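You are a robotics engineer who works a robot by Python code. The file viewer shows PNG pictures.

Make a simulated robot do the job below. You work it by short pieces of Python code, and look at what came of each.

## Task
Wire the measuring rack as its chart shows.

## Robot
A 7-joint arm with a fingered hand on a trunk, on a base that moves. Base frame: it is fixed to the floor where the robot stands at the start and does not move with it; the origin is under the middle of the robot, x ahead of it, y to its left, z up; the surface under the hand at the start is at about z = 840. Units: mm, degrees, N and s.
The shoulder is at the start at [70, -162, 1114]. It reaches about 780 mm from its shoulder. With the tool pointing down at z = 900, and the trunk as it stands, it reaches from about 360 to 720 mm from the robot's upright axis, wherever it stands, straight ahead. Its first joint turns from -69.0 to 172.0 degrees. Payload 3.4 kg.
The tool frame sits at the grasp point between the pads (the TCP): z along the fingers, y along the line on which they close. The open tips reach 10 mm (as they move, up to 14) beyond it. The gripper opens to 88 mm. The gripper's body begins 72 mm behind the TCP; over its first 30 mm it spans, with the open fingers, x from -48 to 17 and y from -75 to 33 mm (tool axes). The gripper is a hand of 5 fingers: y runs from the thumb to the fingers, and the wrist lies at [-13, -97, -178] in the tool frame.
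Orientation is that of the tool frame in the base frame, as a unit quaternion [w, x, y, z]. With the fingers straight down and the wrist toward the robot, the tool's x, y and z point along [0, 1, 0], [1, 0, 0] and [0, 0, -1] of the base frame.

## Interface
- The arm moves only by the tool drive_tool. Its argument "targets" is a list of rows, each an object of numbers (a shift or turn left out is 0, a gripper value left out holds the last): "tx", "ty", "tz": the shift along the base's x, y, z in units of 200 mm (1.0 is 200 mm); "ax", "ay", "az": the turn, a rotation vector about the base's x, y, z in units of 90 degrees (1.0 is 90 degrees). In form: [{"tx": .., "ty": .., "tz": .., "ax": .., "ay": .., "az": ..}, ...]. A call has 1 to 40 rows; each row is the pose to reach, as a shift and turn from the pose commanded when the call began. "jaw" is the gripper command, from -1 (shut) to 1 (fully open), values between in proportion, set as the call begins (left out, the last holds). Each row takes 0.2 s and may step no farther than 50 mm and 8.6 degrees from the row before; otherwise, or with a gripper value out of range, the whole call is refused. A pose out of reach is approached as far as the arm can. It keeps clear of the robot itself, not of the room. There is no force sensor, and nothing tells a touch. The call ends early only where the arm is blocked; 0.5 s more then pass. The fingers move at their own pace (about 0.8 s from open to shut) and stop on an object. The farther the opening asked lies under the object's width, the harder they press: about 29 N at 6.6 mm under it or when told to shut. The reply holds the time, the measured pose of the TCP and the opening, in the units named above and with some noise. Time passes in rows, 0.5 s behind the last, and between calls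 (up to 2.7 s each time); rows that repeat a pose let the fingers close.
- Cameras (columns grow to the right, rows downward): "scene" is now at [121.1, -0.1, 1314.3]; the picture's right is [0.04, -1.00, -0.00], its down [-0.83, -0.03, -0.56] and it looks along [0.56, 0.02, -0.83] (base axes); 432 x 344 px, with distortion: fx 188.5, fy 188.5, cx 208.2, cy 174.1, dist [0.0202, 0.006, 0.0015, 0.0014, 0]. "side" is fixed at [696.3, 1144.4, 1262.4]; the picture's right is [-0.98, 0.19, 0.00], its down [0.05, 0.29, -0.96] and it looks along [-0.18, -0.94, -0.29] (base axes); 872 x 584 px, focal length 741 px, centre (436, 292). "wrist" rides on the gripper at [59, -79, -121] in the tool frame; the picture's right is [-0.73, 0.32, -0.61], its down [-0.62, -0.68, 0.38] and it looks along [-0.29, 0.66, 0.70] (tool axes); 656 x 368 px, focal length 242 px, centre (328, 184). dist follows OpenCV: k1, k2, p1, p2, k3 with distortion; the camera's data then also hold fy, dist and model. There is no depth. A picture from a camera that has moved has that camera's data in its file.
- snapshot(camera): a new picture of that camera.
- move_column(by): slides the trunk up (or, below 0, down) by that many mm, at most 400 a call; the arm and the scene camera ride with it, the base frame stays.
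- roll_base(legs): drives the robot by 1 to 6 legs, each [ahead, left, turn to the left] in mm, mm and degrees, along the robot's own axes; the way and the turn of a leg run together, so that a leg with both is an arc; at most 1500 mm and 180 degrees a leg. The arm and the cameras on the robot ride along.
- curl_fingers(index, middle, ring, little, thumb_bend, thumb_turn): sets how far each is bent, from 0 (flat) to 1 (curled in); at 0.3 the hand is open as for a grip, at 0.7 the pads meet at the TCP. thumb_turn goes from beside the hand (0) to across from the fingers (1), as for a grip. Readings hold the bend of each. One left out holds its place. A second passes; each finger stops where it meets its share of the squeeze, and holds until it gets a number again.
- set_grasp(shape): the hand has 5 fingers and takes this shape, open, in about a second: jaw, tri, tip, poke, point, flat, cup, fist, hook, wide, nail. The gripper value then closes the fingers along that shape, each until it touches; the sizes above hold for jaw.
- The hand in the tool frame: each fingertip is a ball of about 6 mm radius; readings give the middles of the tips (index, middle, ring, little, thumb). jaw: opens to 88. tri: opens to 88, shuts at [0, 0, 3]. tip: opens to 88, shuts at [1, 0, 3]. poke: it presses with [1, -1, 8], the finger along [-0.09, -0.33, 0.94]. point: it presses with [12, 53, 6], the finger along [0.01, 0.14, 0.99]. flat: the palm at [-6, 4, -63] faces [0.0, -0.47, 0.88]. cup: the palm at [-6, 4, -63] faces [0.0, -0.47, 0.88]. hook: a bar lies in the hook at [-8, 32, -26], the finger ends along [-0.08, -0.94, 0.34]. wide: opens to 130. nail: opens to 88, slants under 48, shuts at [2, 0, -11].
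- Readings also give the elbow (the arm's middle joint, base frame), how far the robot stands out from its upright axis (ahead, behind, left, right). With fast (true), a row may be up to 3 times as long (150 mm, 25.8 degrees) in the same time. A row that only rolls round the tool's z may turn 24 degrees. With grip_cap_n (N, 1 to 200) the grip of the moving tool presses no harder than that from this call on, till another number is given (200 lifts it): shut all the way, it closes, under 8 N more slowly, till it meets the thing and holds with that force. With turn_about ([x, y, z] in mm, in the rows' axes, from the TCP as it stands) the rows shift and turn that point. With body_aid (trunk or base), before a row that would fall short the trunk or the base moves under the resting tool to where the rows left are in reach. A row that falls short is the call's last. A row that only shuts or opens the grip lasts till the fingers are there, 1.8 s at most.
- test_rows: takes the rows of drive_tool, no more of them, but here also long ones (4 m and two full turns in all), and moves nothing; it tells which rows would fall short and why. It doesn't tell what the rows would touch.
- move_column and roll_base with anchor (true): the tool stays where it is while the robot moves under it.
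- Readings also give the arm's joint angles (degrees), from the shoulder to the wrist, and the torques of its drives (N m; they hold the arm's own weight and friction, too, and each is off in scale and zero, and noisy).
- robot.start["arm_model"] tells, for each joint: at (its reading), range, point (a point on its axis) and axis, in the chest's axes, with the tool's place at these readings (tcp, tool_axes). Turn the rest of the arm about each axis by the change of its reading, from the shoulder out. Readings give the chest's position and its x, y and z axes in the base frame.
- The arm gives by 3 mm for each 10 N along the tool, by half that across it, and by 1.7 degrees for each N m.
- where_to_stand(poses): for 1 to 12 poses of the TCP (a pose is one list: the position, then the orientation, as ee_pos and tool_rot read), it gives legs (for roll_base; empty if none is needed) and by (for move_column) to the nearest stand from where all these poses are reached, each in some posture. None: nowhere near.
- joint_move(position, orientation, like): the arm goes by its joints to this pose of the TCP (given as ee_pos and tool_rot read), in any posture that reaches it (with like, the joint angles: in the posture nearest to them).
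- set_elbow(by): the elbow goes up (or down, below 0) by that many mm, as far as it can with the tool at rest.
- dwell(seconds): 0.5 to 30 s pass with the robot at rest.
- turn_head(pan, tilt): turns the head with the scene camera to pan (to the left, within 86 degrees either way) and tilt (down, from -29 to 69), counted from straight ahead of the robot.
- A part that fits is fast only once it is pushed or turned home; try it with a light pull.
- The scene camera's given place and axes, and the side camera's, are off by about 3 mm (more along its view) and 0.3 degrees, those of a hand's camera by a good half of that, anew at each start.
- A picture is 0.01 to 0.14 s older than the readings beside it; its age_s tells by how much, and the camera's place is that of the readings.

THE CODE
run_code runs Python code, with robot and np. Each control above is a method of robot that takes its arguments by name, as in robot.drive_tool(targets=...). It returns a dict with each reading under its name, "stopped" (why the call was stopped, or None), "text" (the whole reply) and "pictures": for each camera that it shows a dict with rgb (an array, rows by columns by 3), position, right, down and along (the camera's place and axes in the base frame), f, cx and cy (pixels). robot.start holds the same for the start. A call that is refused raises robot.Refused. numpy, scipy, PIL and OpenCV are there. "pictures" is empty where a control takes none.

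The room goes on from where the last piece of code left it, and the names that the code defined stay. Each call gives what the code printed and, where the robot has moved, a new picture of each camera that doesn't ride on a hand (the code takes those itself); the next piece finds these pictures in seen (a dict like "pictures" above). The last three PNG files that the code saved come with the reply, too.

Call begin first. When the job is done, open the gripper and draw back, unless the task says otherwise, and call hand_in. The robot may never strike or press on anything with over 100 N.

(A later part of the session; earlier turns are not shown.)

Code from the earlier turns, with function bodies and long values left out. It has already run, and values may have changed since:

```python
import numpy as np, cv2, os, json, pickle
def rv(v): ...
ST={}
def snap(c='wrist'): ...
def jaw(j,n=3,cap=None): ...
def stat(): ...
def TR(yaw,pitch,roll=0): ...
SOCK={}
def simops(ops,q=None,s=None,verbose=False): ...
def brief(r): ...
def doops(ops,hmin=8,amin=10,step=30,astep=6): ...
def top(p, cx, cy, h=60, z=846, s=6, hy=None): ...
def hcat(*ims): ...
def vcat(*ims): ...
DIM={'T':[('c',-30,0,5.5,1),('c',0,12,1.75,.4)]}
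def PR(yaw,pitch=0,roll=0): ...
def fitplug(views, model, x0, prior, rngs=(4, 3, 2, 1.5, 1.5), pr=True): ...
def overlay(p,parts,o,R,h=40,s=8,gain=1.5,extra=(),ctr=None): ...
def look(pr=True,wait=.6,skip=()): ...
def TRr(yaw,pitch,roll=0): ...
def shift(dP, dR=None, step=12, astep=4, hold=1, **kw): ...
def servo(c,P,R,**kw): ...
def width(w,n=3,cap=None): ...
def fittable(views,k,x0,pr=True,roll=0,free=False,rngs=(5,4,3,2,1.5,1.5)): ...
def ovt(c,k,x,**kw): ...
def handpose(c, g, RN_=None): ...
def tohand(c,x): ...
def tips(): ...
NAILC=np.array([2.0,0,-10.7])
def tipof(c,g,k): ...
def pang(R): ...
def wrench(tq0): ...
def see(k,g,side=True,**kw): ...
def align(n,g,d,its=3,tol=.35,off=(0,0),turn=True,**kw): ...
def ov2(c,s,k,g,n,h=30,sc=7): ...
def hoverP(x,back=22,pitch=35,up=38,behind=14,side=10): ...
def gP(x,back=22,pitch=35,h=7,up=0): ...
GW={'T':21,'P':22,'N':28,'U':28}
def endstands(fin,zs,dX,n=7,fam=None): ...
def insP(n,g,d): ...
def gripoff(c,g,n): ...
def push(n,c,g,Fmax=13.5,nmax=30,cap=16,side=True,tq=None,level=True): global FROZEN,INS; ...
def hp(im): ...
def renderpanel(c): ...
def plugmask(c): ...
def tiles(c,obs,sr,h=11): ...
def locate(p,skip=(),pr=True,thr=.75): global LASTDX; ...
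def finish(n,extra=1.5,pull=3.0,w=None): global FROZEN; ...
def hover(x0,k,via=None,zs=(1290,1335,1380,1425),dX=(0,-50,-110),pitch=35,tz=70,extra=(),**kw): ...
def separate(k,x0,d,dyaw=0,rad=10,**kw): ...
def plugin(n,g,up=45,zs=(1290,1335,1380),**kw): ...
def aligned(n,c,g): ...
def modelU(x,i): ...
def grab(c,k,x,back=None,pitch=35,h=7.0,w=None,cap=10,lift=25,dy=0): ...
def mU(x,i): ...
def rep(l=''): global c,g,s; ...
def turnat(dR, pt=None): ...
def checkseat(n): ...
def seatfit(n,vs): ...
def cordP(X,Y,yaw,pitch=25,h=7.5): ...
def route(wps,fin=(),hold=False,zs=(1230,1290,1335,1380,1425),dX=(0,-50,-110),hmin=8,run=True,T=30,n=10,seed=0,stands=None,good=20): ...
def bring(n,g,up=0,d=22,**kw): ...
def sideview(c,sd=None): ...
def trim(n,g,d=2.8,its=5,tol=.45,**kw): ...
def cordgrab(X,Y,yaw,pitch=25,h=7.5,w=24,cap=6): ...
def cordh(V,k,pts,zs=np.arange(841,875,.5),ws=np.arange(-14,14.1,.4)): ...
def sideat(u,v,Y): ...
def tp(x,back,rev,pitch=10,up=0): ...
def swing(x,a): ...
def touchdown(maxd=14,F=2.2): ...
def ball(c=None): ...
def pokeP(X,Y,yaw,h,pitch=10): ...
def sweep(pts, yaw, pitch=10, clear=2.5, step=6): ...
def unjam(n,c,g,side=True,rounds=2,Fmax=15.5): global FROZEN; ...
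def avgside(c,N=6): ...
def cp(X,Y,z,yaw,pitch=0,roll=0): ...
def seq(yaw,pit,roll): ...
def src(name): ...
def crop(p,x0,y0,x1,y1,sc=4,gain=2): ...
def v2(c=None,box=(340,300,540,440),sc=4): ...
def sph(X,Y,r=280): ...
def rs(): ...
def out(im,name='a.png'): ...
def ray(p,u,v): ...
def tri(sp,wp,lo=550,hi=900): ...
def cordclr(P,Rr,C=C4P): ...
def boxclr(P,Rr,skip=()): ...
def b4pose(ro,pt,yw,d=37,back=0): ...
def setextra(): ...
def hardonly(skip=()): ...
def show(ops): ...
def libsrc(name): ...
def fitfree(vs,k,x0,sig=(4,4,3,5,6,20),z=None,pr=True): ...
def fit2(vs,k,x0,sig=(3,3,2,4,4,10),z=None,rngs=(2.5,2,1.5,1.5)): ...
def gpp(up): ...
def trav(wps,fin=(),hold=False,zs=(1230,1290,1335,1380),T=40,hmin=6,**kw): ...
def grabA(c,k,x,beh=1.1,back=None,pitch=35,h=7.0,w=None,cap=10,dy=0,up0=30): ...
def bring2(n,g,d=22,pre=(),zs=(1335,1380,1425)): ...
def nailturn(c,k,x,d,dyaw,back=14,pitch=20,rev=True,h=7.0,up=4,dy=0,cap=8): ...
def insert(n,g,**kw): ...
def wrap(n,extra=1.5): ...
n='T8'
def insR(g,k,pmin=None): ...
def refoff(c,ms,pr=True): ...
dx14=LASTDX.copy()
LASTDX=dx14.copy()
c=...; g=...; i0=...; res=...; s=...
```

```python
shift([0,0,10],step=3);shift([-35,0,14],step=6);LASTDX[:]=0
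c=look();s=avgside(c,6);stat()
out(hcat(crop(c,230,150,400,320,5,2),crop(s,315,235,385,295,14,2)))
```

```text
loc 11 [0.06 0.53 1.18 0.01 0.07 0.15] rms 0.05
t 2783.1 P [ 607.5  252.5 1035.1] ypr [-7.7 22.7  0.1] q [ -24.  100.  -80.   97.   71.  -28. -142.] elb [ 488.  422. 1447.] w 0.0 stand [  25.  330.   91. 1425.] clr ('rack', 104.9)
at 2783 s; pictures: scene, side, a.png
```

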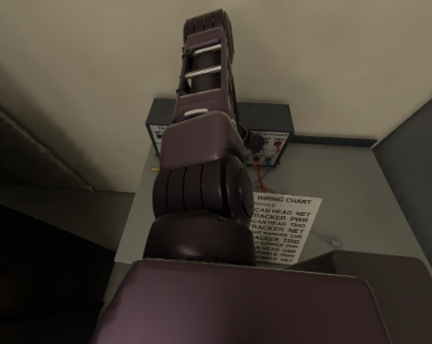

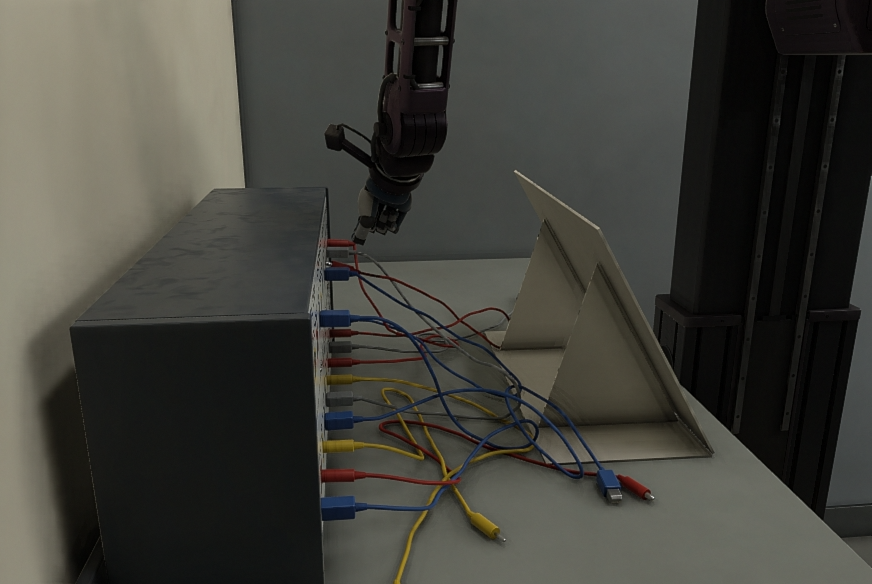

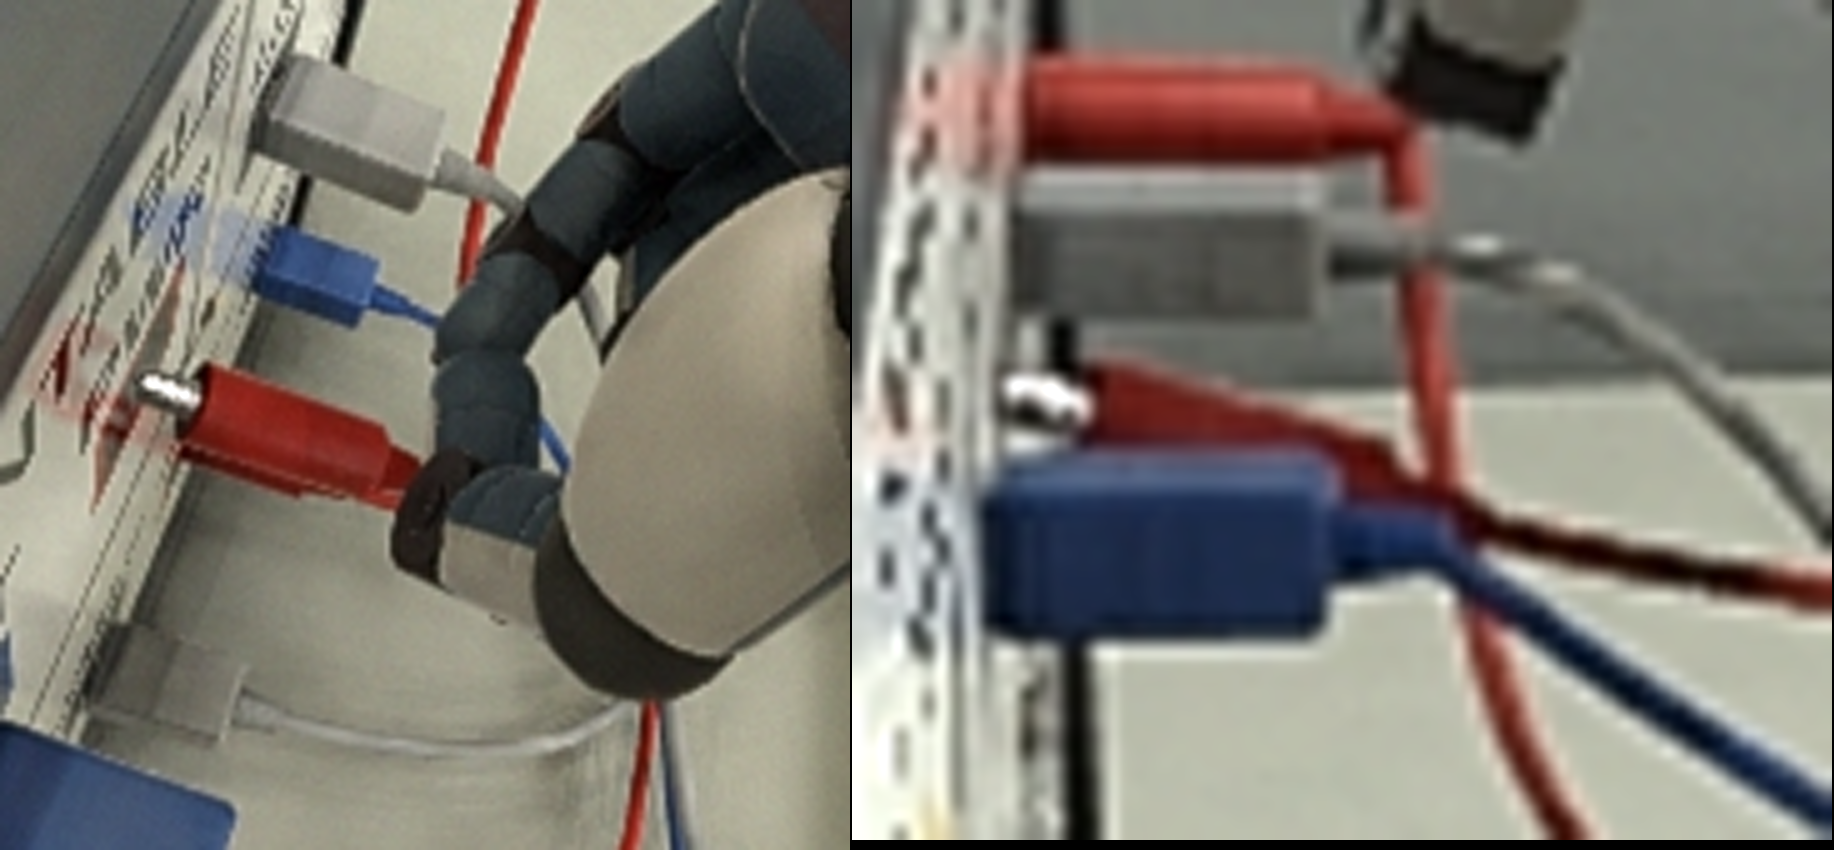

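```python
width(21,3);doops([('go',([590,250,1038],TR(0,38)))],hmin=3,step=8)
c=look();s=avgside(c,8)
def fithang(c,s,x0):
    x0=np.array(x0,float);vs=[c,s];model=lambda x,i:(DIM['P'],SOCK['T8']+x[:3],PR(x[3],x[4],0),dict(vs[i]))
    return fitplug(vs,model,x0,lambda x:(x-x0)/np.array([2,2,2,6,6]),rngs=(4,3,2,1.5,1.5))
xh=fithang(c,s,[-8,0,-2,0,16]);print(xh.round(1),(xh[:3]+PR(xh[3],xh[4])[:,0]*9.5).round(1));stat()
out(hcat(*[overlay(p,DIM['P'],SOCK['T8']+xh[:3],PR(xh[3],xh[4]),h=h,s=sc,gain=2,ctr=SOCK['T8']-[22,0,4]) for p,h,sc in((c,50,8),(s,28,14))]))
```

```text
loc 83 [ 0.75  0.49  0.04 -0.02  0.05  0.02] rms 0.12
fit n [93, 59] med 0.13
[-7.5 -1.4 -3.2  9.6 19.8] [1.3 0.1 0. ]
t 2786.3 P [ 590.1  248.4 1039.5] ypr [-0.1 37.8  0. ] q [ -22.   96.  -82.  108.   36.  -50. -104.] elb [ 489.  408. 1427.] w 20.9 stand [  26.  329.   91. 1424.] clr ('chart', 74.9)
at 2786 s; pictures: scene, side, a.png
```

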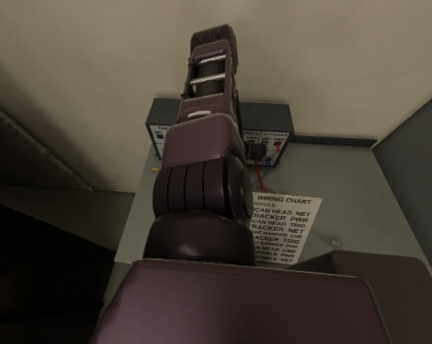

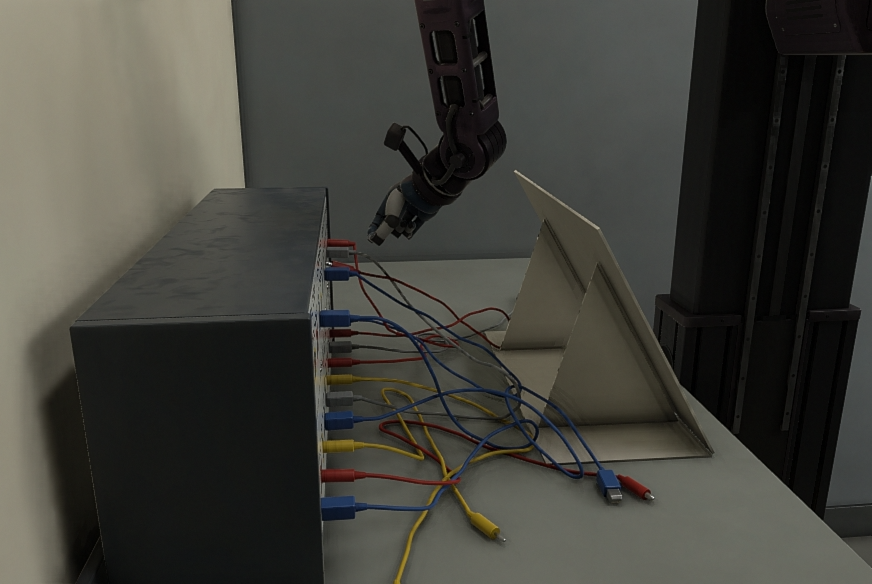

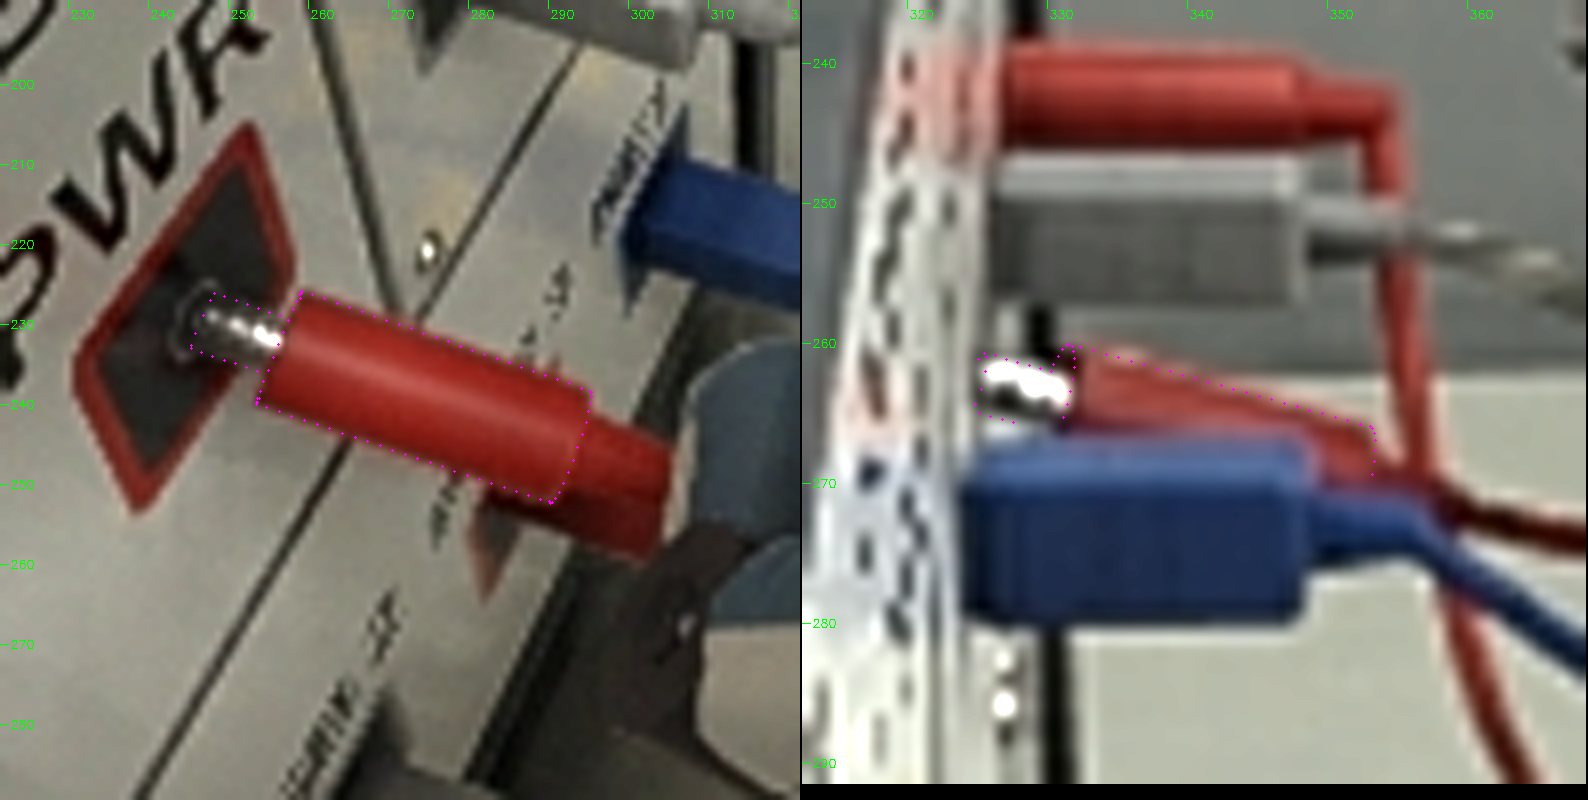

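```python
Rh=TRr(8,32);ax=PR(xh[3],xh[4]);gpt=SOCK['T8']+xh[:3]-ax[:,0]*20.5-ax[:,2]*.3;tc=NAILC+[0,-1.8,0]
Pg=gpt-Rh@tc;print(Pg.round(1),round(boxclr(Pg,Rh)))
servo(c,Pg+[0,0,24],Rh,step=6);c=look(pr=False)
servo(c,Pg+[0,0,11],Rh,step=4);c=look();s=avgside(c,4);x2=fithang(c,s,xh);print(x2.round(1),(Pg+[0,0,11]-c['P']).round(1))
out(hcat(crop(c,230,150,400,320,5,2),crop(s,315,235,385,295,14,2)))
```

```text
[623.9 248.5 993.5] 3
loc 91 [ 0.79  0.3  -1.31 -0.03  0.07 -0.01] rms 0.18
fit n [70, 38] med 0.15
[-7.4 -1.4 -3.2  6.2 14.5] [-0.8 -0.9  0.8]
at 2790 s; pictures: scene, side, a.png
```

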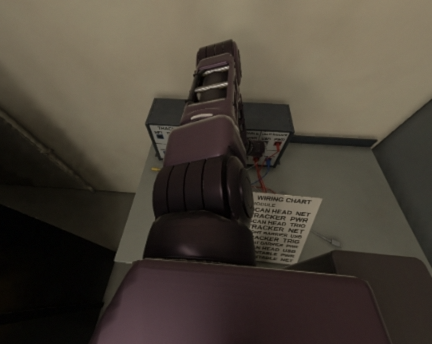

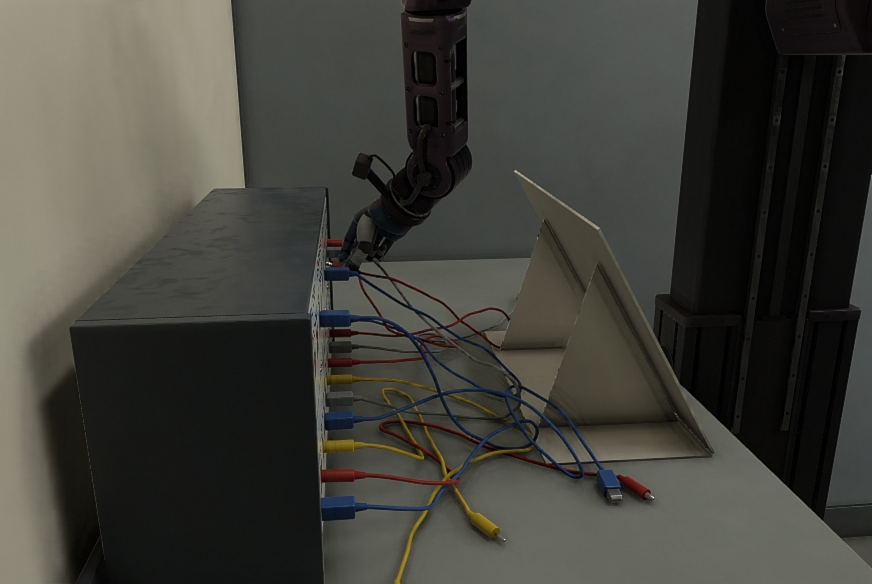

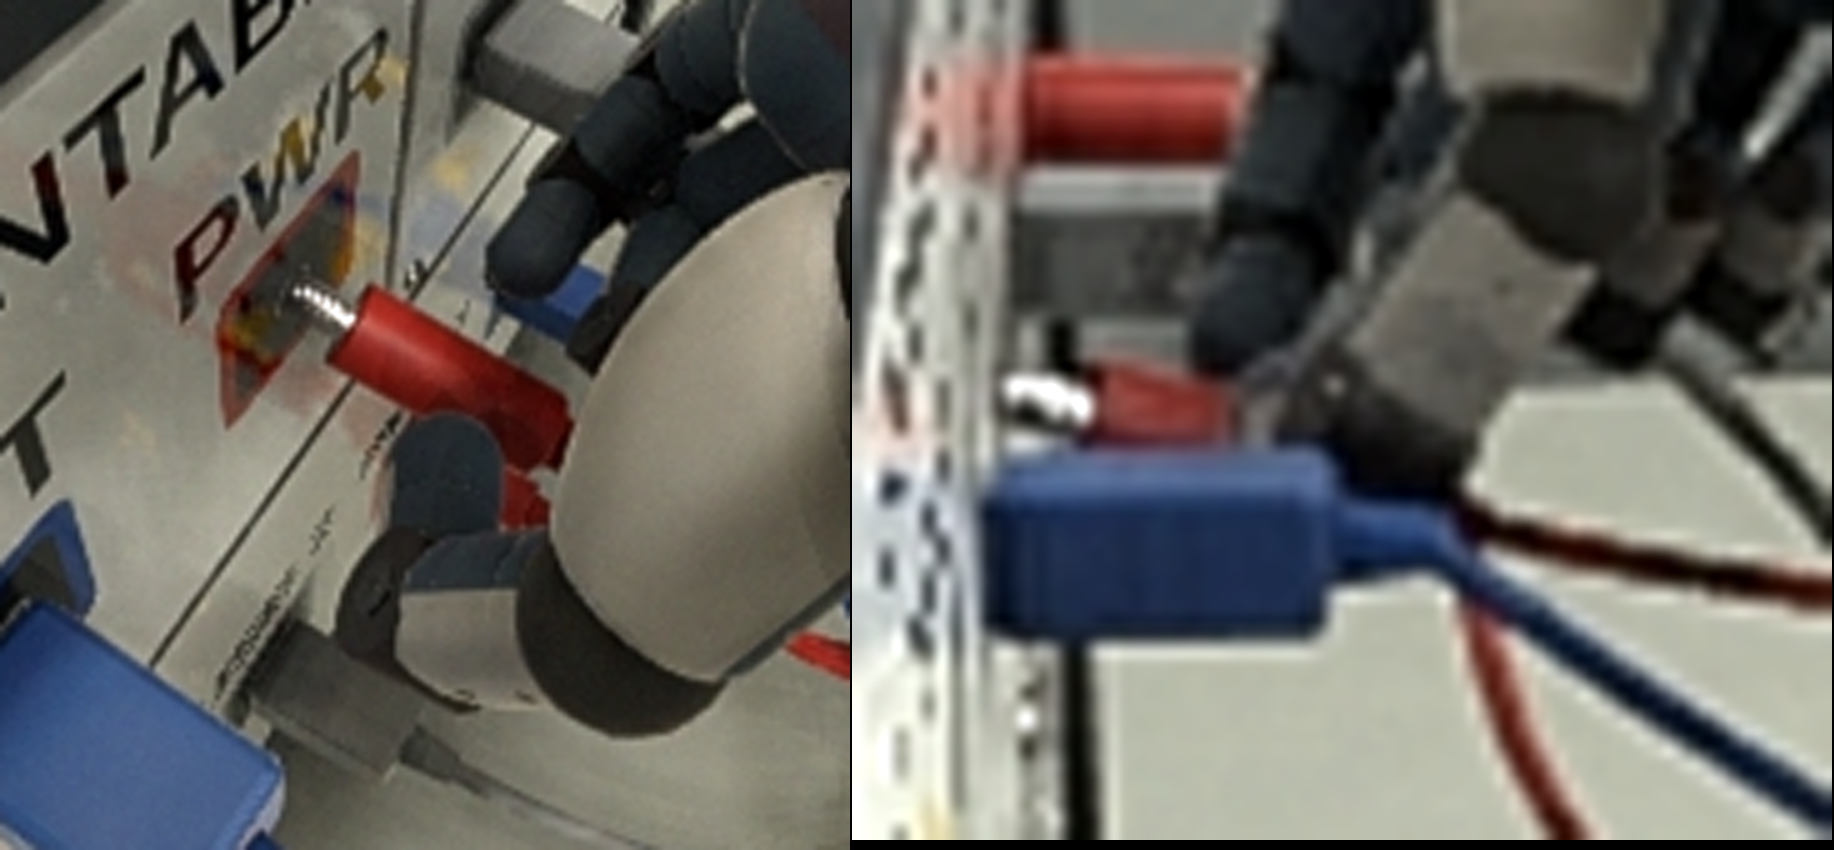

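```python
servo(c,Pg,Rh,step=4);jaw(-1,6,cap=5);print(tips())
c=look(pr=False);s=avgside(c,3);print((Pg-c['P']).round(1))
t=tips()
if t[1][1]-t[2][1]>19: jaw(-1,2,cap=10);print(tips())
c=look(pr=False)
g=tohand(c,np.r_[SOCK['T8']+xh[:3],xh[3],xh[4],0]);c,s,g=see('P',g,rngs=(4,3,2,1.5));print(g.round(1),(tipof(c,g,'P')-SOCK[n]).round(1),pang(handpose(c,g)[1]).round(1),gripoff(c,g,n).round(1))
out(hcat(crop(c,230,150,400,320,5,2),crop(s,315,235,385,295,14,2)))
```

```text
(6.9, [2.1, 8.4, -9.6], [1.7, -11.3, -12.3])
[0.7 0.  0. ]
(6.1, [3.3, 6.4, -10.0], [1.7, -11.3, -12.3])
[22.3 -2.  -6.1 -1.7 18.3 -0.2] [ 1.4 -0.4 -1. ] [ 6.3 15.4 -0.2] [-3.6 -9.1]
at 2796 s; pictures: scene, side, a.png
```

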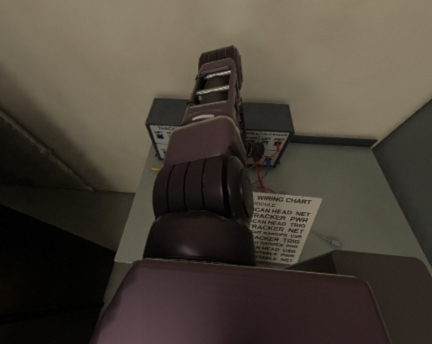

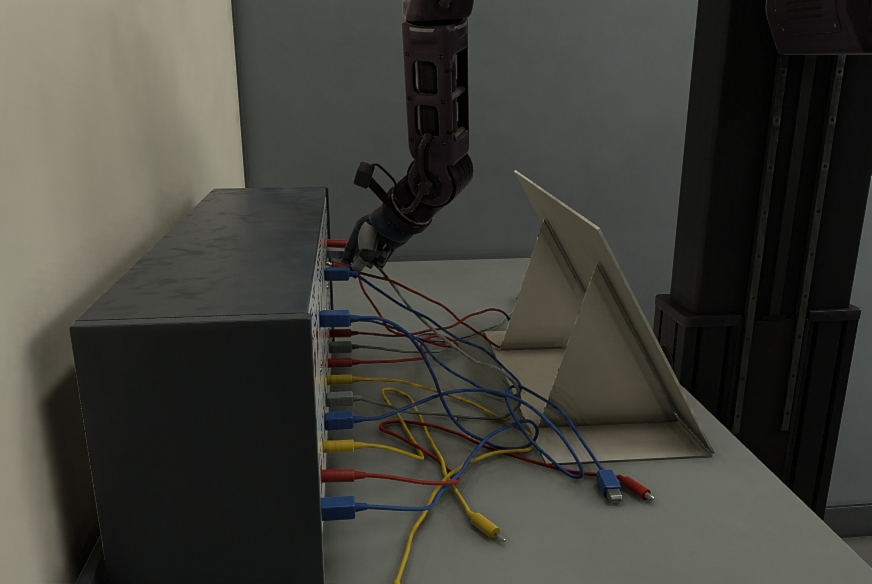

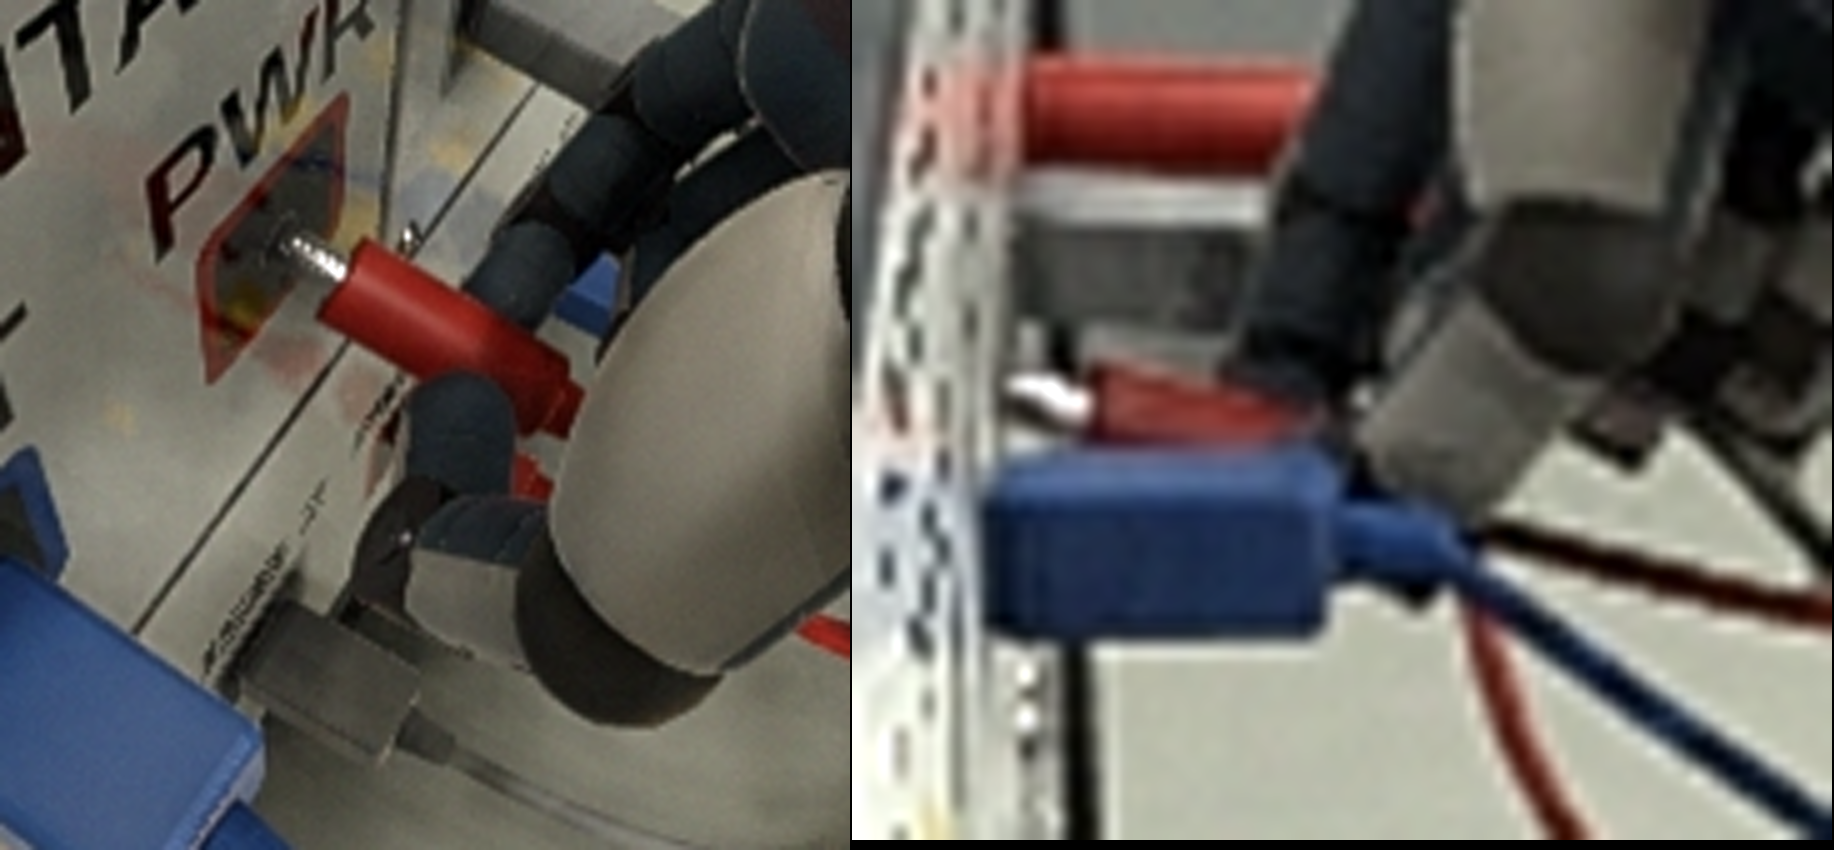

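```python
jaw(-1,2,cap=6);tq0=np.array(ST['joint torques'])
for i in range(4):
    dR=rv([0,0,-1.5]);v=c['R']@NAILC;e=-gripoff(c,g,n)/(4-i)
    shift(np.r_[0.25,e]+v-dR@v,dR,step=2,astep=2);c,s,g=see('P',g,sp=1.5,spit=5,rngs=(4,3,2,1.5))
    print(g.round(1),(tipof(c,g,'P')-SOCK[n]).round(1),pang(handpose(c,g)[1]).round(1),gripoff(c,g,n).round(1),wrench(tq0).round(1),c['n'],tips()[0])
out(ov2(c,s,'P',g,n))
```

```text
[21.8 -2.6 -5.1 -0.4 17.4 -0.2] [ 1.8 -0.3 -0.7] [ 5.9 14.4 -0.5] [-3.3 -8.2] [ 1.8 -0.  -0.5] 109 5.4
[21.1 -2.7 -3.4  2.  15.2 -0.2] [2.  0.5 0.5] [ 7.  12.1 -0.3] [-3.1 -5.7] [2.7 0.5 0. ] 99 5.4
[20.  -2.1 -1.8 -1.2  7.4 -0.2] [2.2 0.4 0.3] [ 2.5  4.3 -0.5] [-0.9 -1.9] [2.4 1.3 0.9] 87 5.5
[19.  -2.2 -0.3 -0.4  2.8 -0.2] [2.4 0.1 0. ] [ 1.4  0.1 -0.6] [-0.6 -0. ] [2.6 1.2 0.4] 67 5.5
at 2802 s; pictures: scene, side, a.png
```

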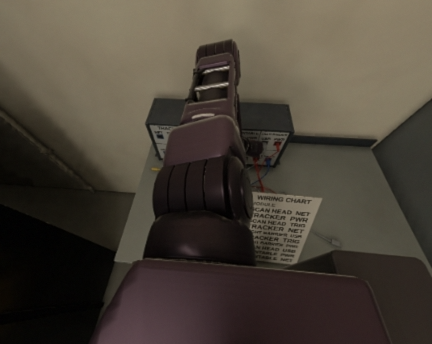

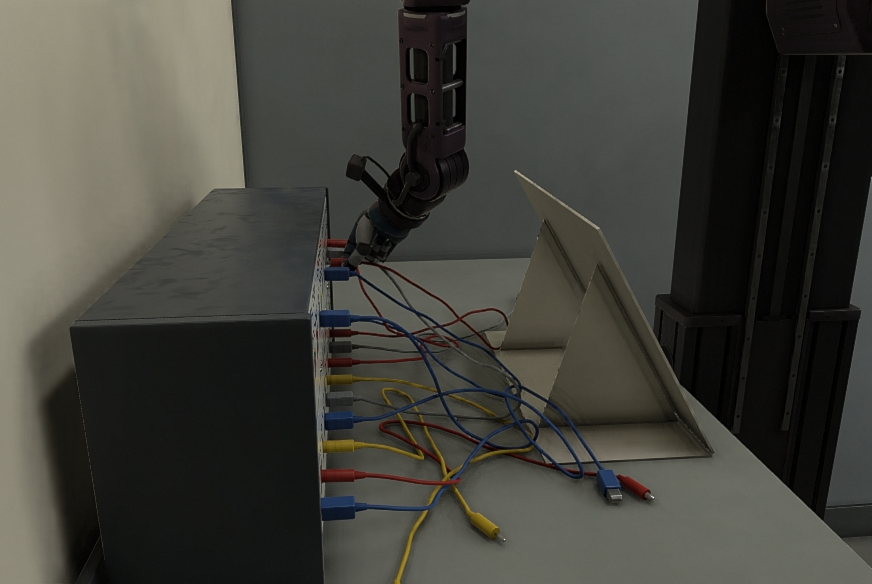

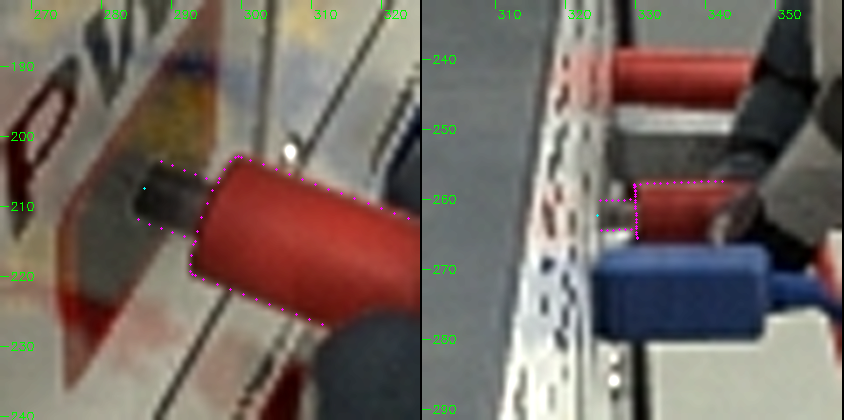

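```python
sp_=libsrc('push').replace("        if fx>-9.5: res='fingers';break","        if fx>-9.5: res='fingers';break\n        if ST['fingertips'][0][1]-ST['fingertips'][4][1]<12.5: res='lost';break")
exec(sp_,globals());open('lib48.py','w').write(sp_+'\n')
jaw(-1,2,cap=11)
c,s,g,res=push(n,c,g,tq=tq0,level=False,cap=15)
if res=='force': c,s,g,res=unjam(n,c,g)
out(ov2(c,s,'P',g,n));print(tips())
```

```text
2.4(1,2,2) 3.0(4,1,0) 3.4(5,1,1) 3.9(6,0,0) 4.1(8,1,-0) 4.3(9,1,-0) 4.8(11,0,0) 5.0(13,-0,0) 8.7(10,-0,0) 9.1(12,-1,-1)
push: home F [12.  -1.1 -0.6] ang [ 1.1 -2.7 -0.5] g [17.6 -2.3 -1.9 -0.5  0.1 -0.2] gap 32.3 fingers -18.2
(6.6, [3.3, 7.1, -10.6], [1.6, -10.7, -12.3])
at 2813 s; pictures: scene, side, a.png
```

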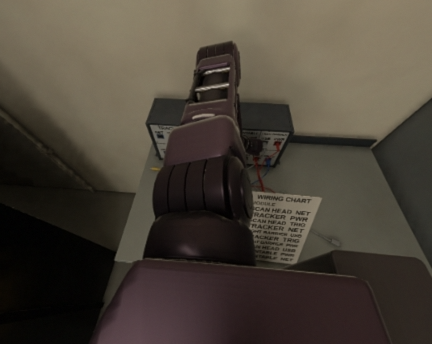

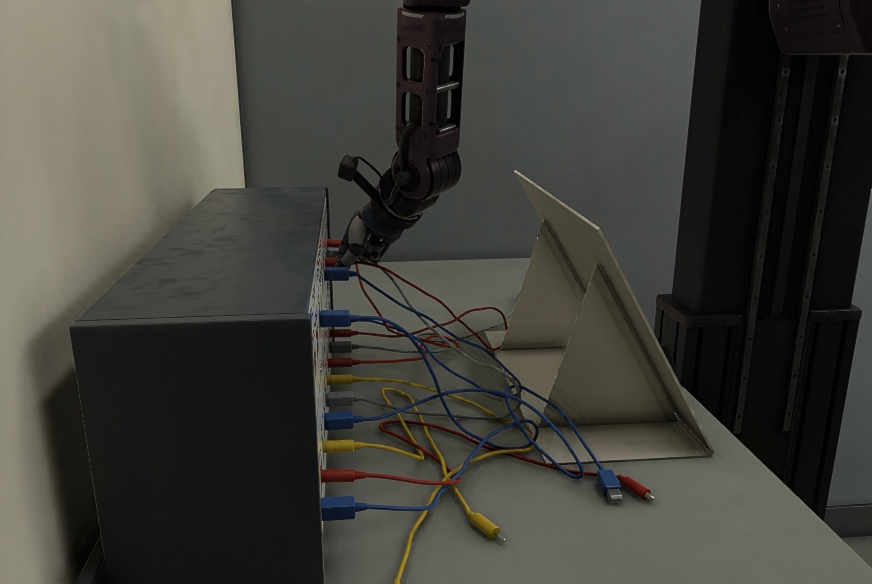

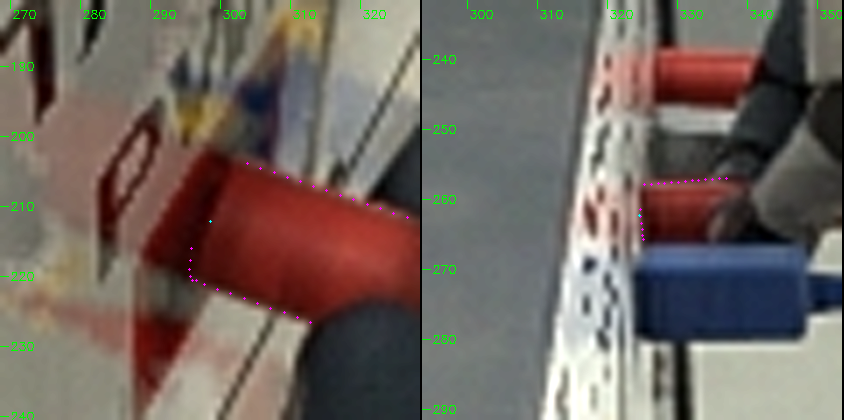

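```python
c,s=wrap(n,1.5)
for m in ['T7','T8','T9','T10']: print(m,seatfit(m,[s]).round(1),seatfit(m,[c]).round(1))
out(hcat(crop(c,100,60,400,360,3,1.8),crop(s,315,230,385,295,14,2)),'b.png')
```

```text
pressed 12.7 pulled -3.5 after 5
T8 seated [-0.4  0.3  0.   0.1  0.1  0. ]
t 2825.6 P [ 574.4  211.3 1056.3] ypr [27.9 30.1  0.1] q [-27.  93. -98. 112.  -7. -58. -89.] elb [ 492.  396. 1416.] w 18.8 stand [  25.  330.   91. 1424.] clr ('chart', 74.9)
T8 side [-0.4  0.  -0.1 -0.1 -0.2 -0. ] both [0.1 0.4 0.1 0.9 4.8 0. ]
T7 [-0.6  0.  -0.7 -0.5  2.1  7.8] [-0.1  0.6 -0.1 -2.8  3.2  1.5]
T8 [-0.4  0.  -0.1 -0.1 -0.2 -0. ] [ 0.8  0.3 -0.1  1.   7.2  0. ]
T9 [-0.7 -0.   4.5 -0.1  4.9  0.5] [ 2.7  0.   0.1  5.6 21.6 -1.4]
T10 [-0.4  0.  -0.  -0.3  4.3 -0. ] [ 0.5  0.1 -0.2 -0.7  2.8 -0. ]
at 2826 s; pictures: scene, side, a.png, b.png
```

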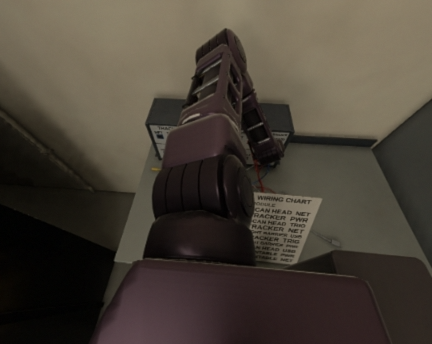

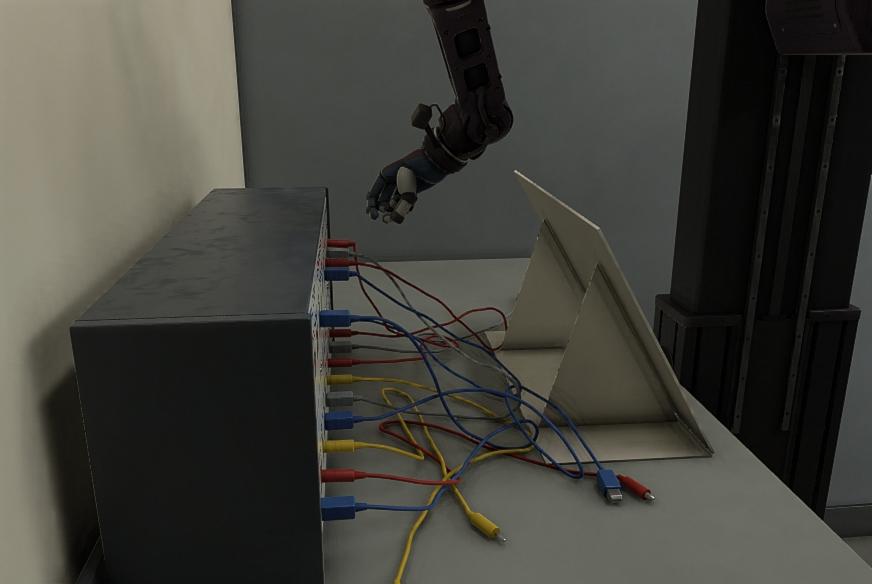

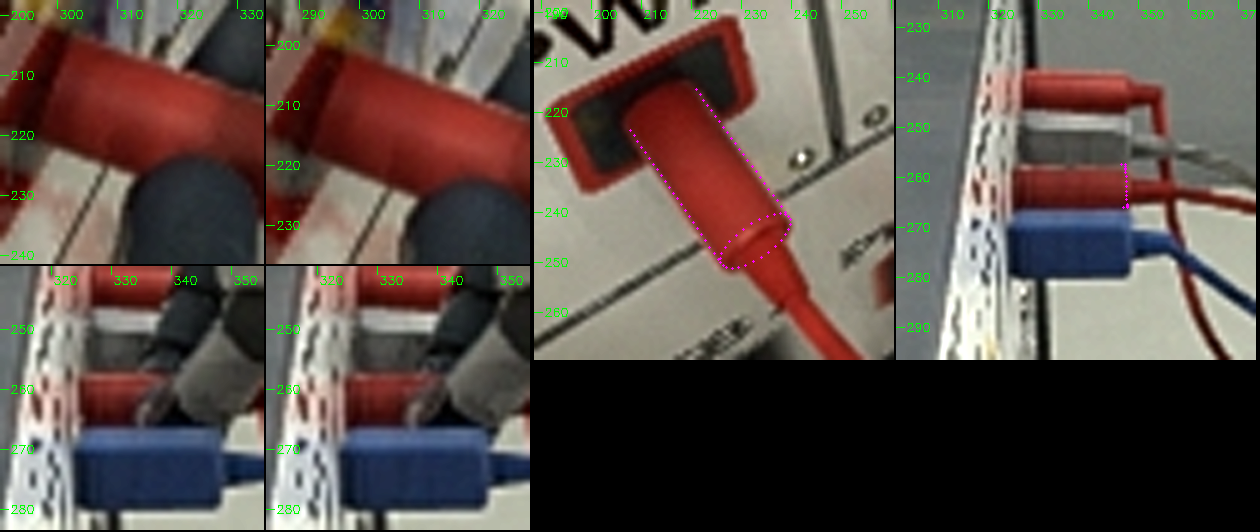

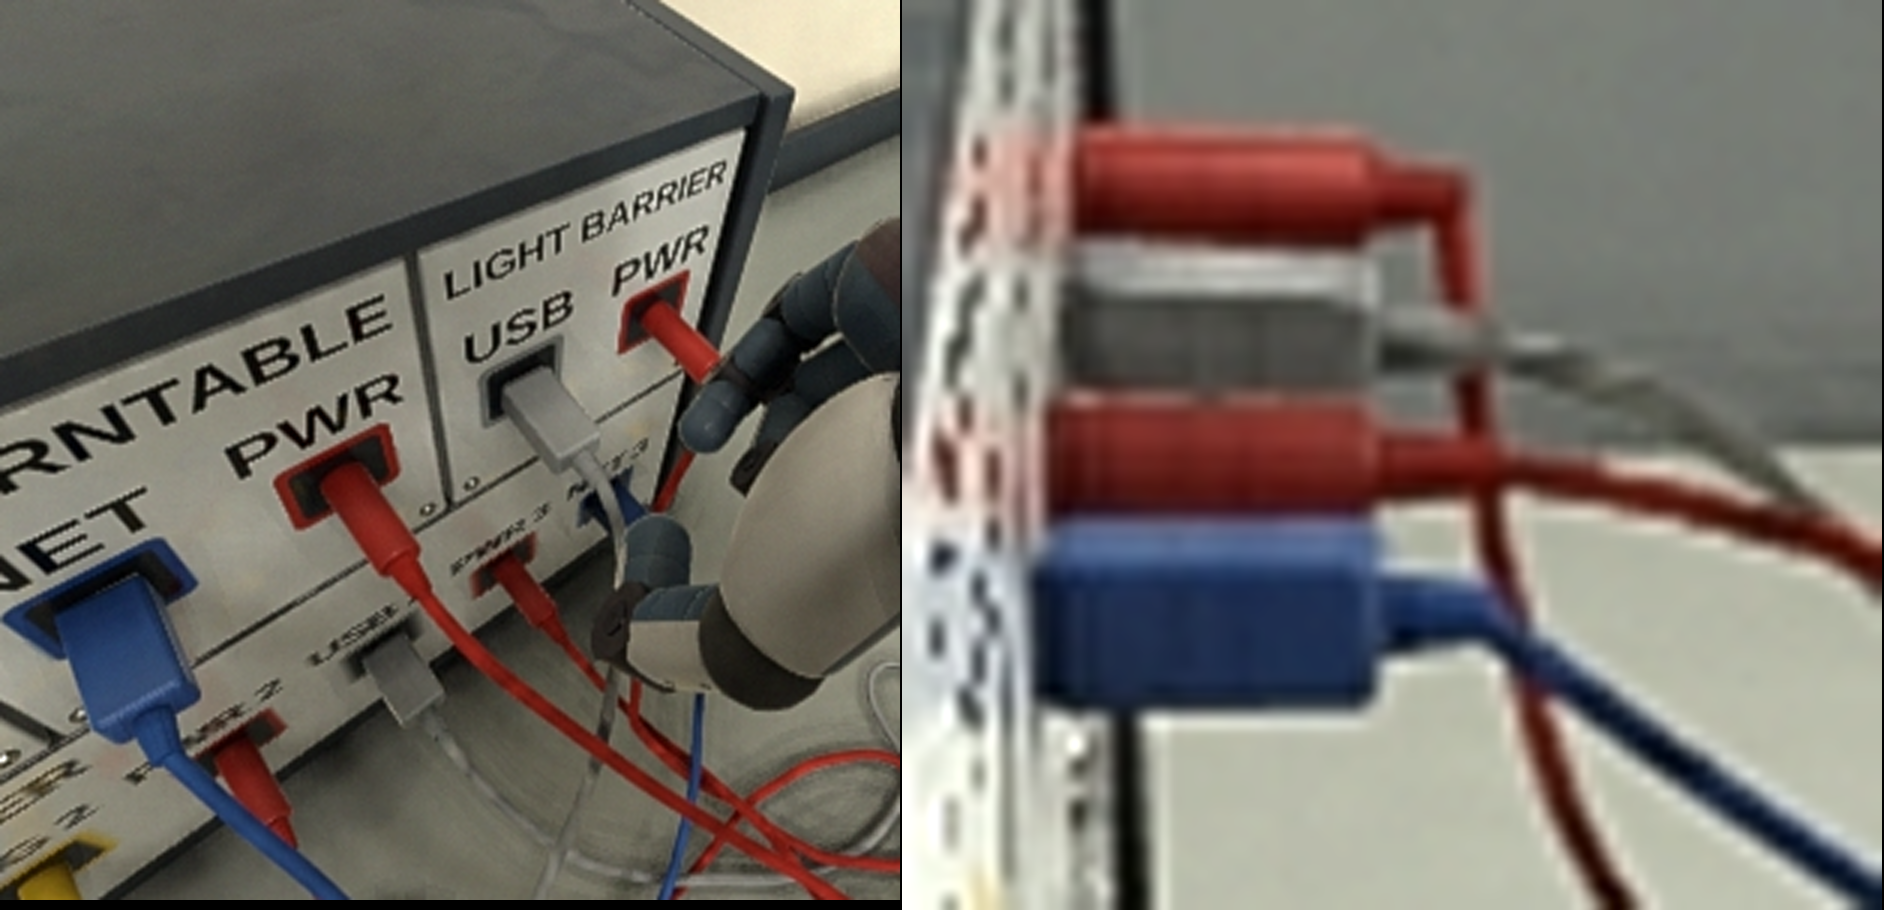

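```python
width(GW['U'],2);doops([('go',([540,200,1100],TR(15,20)))])
trav([(np.array([480,-60,1120.]),TR(30,10)),(np.array([330,-150,1000.]),TR(90,5))],zs=(1335,1380,1425))
c=look();stat();out(top(c,330,-40,160,z=845,s=3,hy=200));out(crop(c,0,0,656,368,2,1.3),'b.png')
```

```text
no travel
Traceback (most recent call last):
  File "code332", line 2, in <module>
    trav([(np.array([480,-60,1120.]),TR(30,10)),(np.array([330,-150,1000.]),TR(90,5))],zs=(1335,1380,1425))
    ~~~~^^^^^^^^^^^^^^^^^^^^^^^^^^^^^^^^^^^^^^^^^^^^^^^^^^^^^^^^^^^^^^^^^^^^^^^^^^^^^^^^^^^^^^^^^^^^^^^^^^^
  File "code296", line 6, in trav
    print(e);ops=route(wps,fin,hold=hold,zs=zs,run=False,T=T,hmin=hmin,seed=attempt,**kw)
                 ~~~~~^^^^^^^^^^^^^^^^^^^^^^^^^^^^^^^^^^^^^^^^^^^^^^^^^^^^^^^^^^^^^^^^^^^
Abort: no stand
at 2828 s; pictures: scene, side
```

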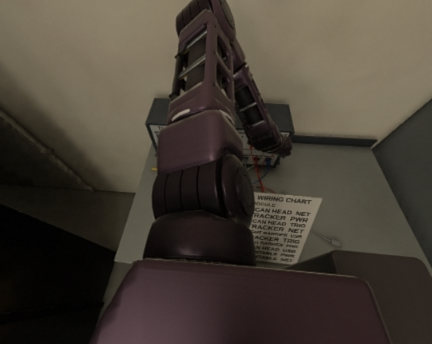

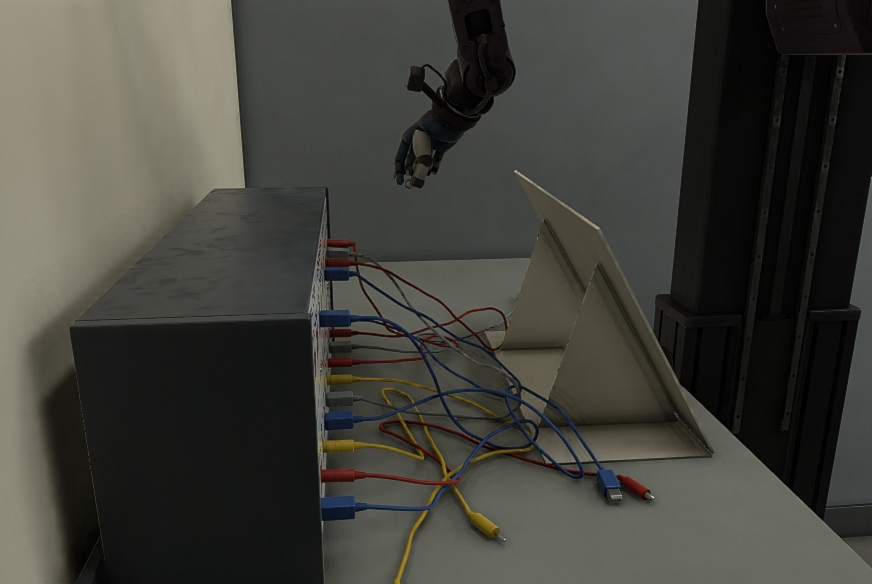

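```python
sc_=snap('scene');out(top(sc_,310,-70,110,z=845,s=4,hy=140))
for h in(200,215,230,245):
    row=[]
    for pit in (24,35):
        P,R=gP(np.array([270,-105,h]),20,pit);e=endstands([(P+[0,0,35],R),(P,R)],(1290,1335,1380,1425),(0,-50,-110),1)
        row.append(np.round(e).astype(int).tolist())
    print(h,row)
```

```text
200 [[[18, -85, -129, 1425]], [[22, -25, -129, 1425]]]
215 [[[16, -85, -124, 1425]], [[20, -25, -126, 1425]]]
230 [[[21, -85, -121, 1425]], [[25, -25, -123, 1425]]]
245 [[[29, 25, -119, 1425]], [[29, 25, -85, 1425]]]
at 2828 s; pictures: a.png
```

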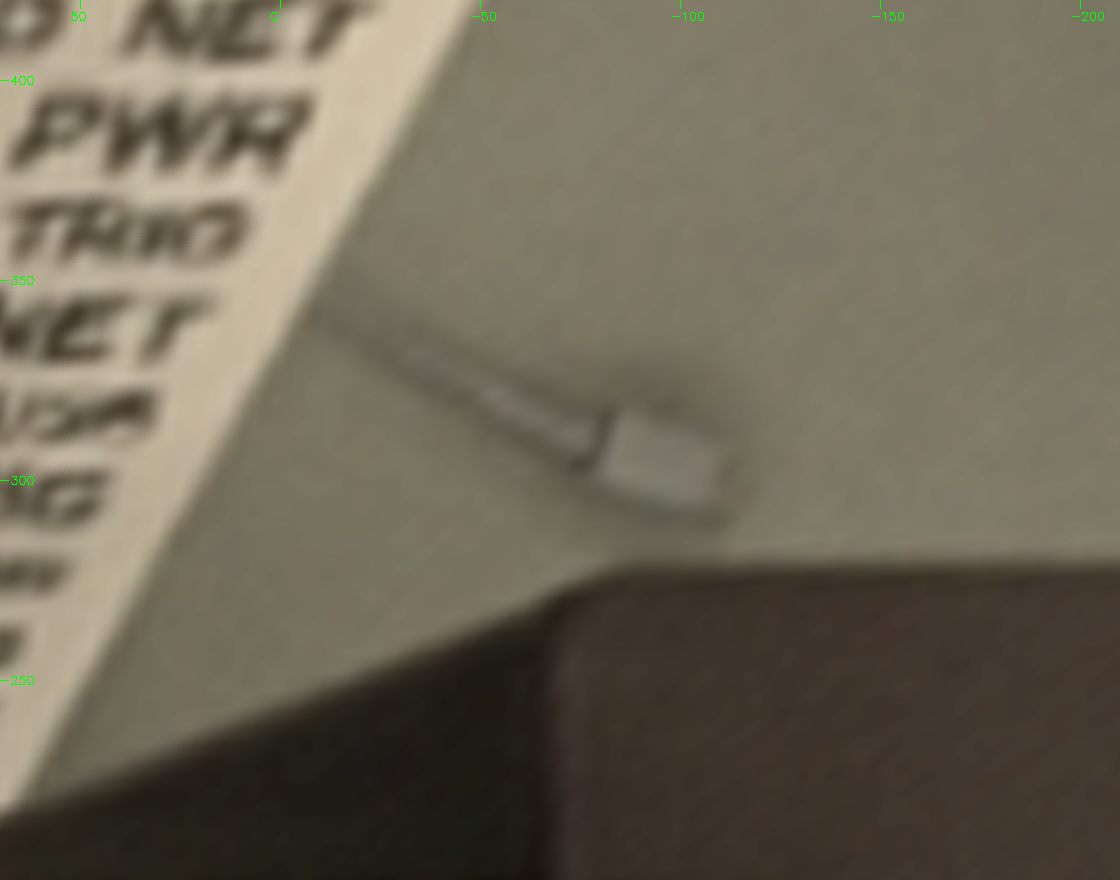

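```python
x0=np.array([301,-110,-108.]);P,R=hoverP(x0,20,pitch=33)
trav([(np.array([480,-80,1090.]),TR(-30,20)),(P+[30,-15,70],R),(P,R)],[gP(x0,20,33)],zs=(1335,1380,1425),T=60)
c=look(pr=False);stat();x=fittable(c,'U',x0,rngs=(6,5,4,3,2,1.5));out(hcat(top(c,305,-95,55,z=845,s=6),ovt(c,'U',x,h=55,s=6,gain=2)))
```

```text
travel A [  25.  -54.   91. 1424.] mm 14 33 arm 60 65 hand 36 ex 92 q [ -28.   54.  -48.   65.  131.  -48. -119.]
t 2836.8 P [299.6 -78.7 875.9] ypr [-108.1   32.9    0. ] q [ -29.   63.  -52.   81.  133.  -41. -113.] elb [ 448.  -44. 1277.] w 24.4 stand [  23.  -54.   90. 1425.] clr ('chart', 56.8)
fit n [43] med 0.06
plug [ 296.5 -109.3  844.5 -109.4    0.    -0. ]
at 2837 s; pictures: scene, side, a.png
```

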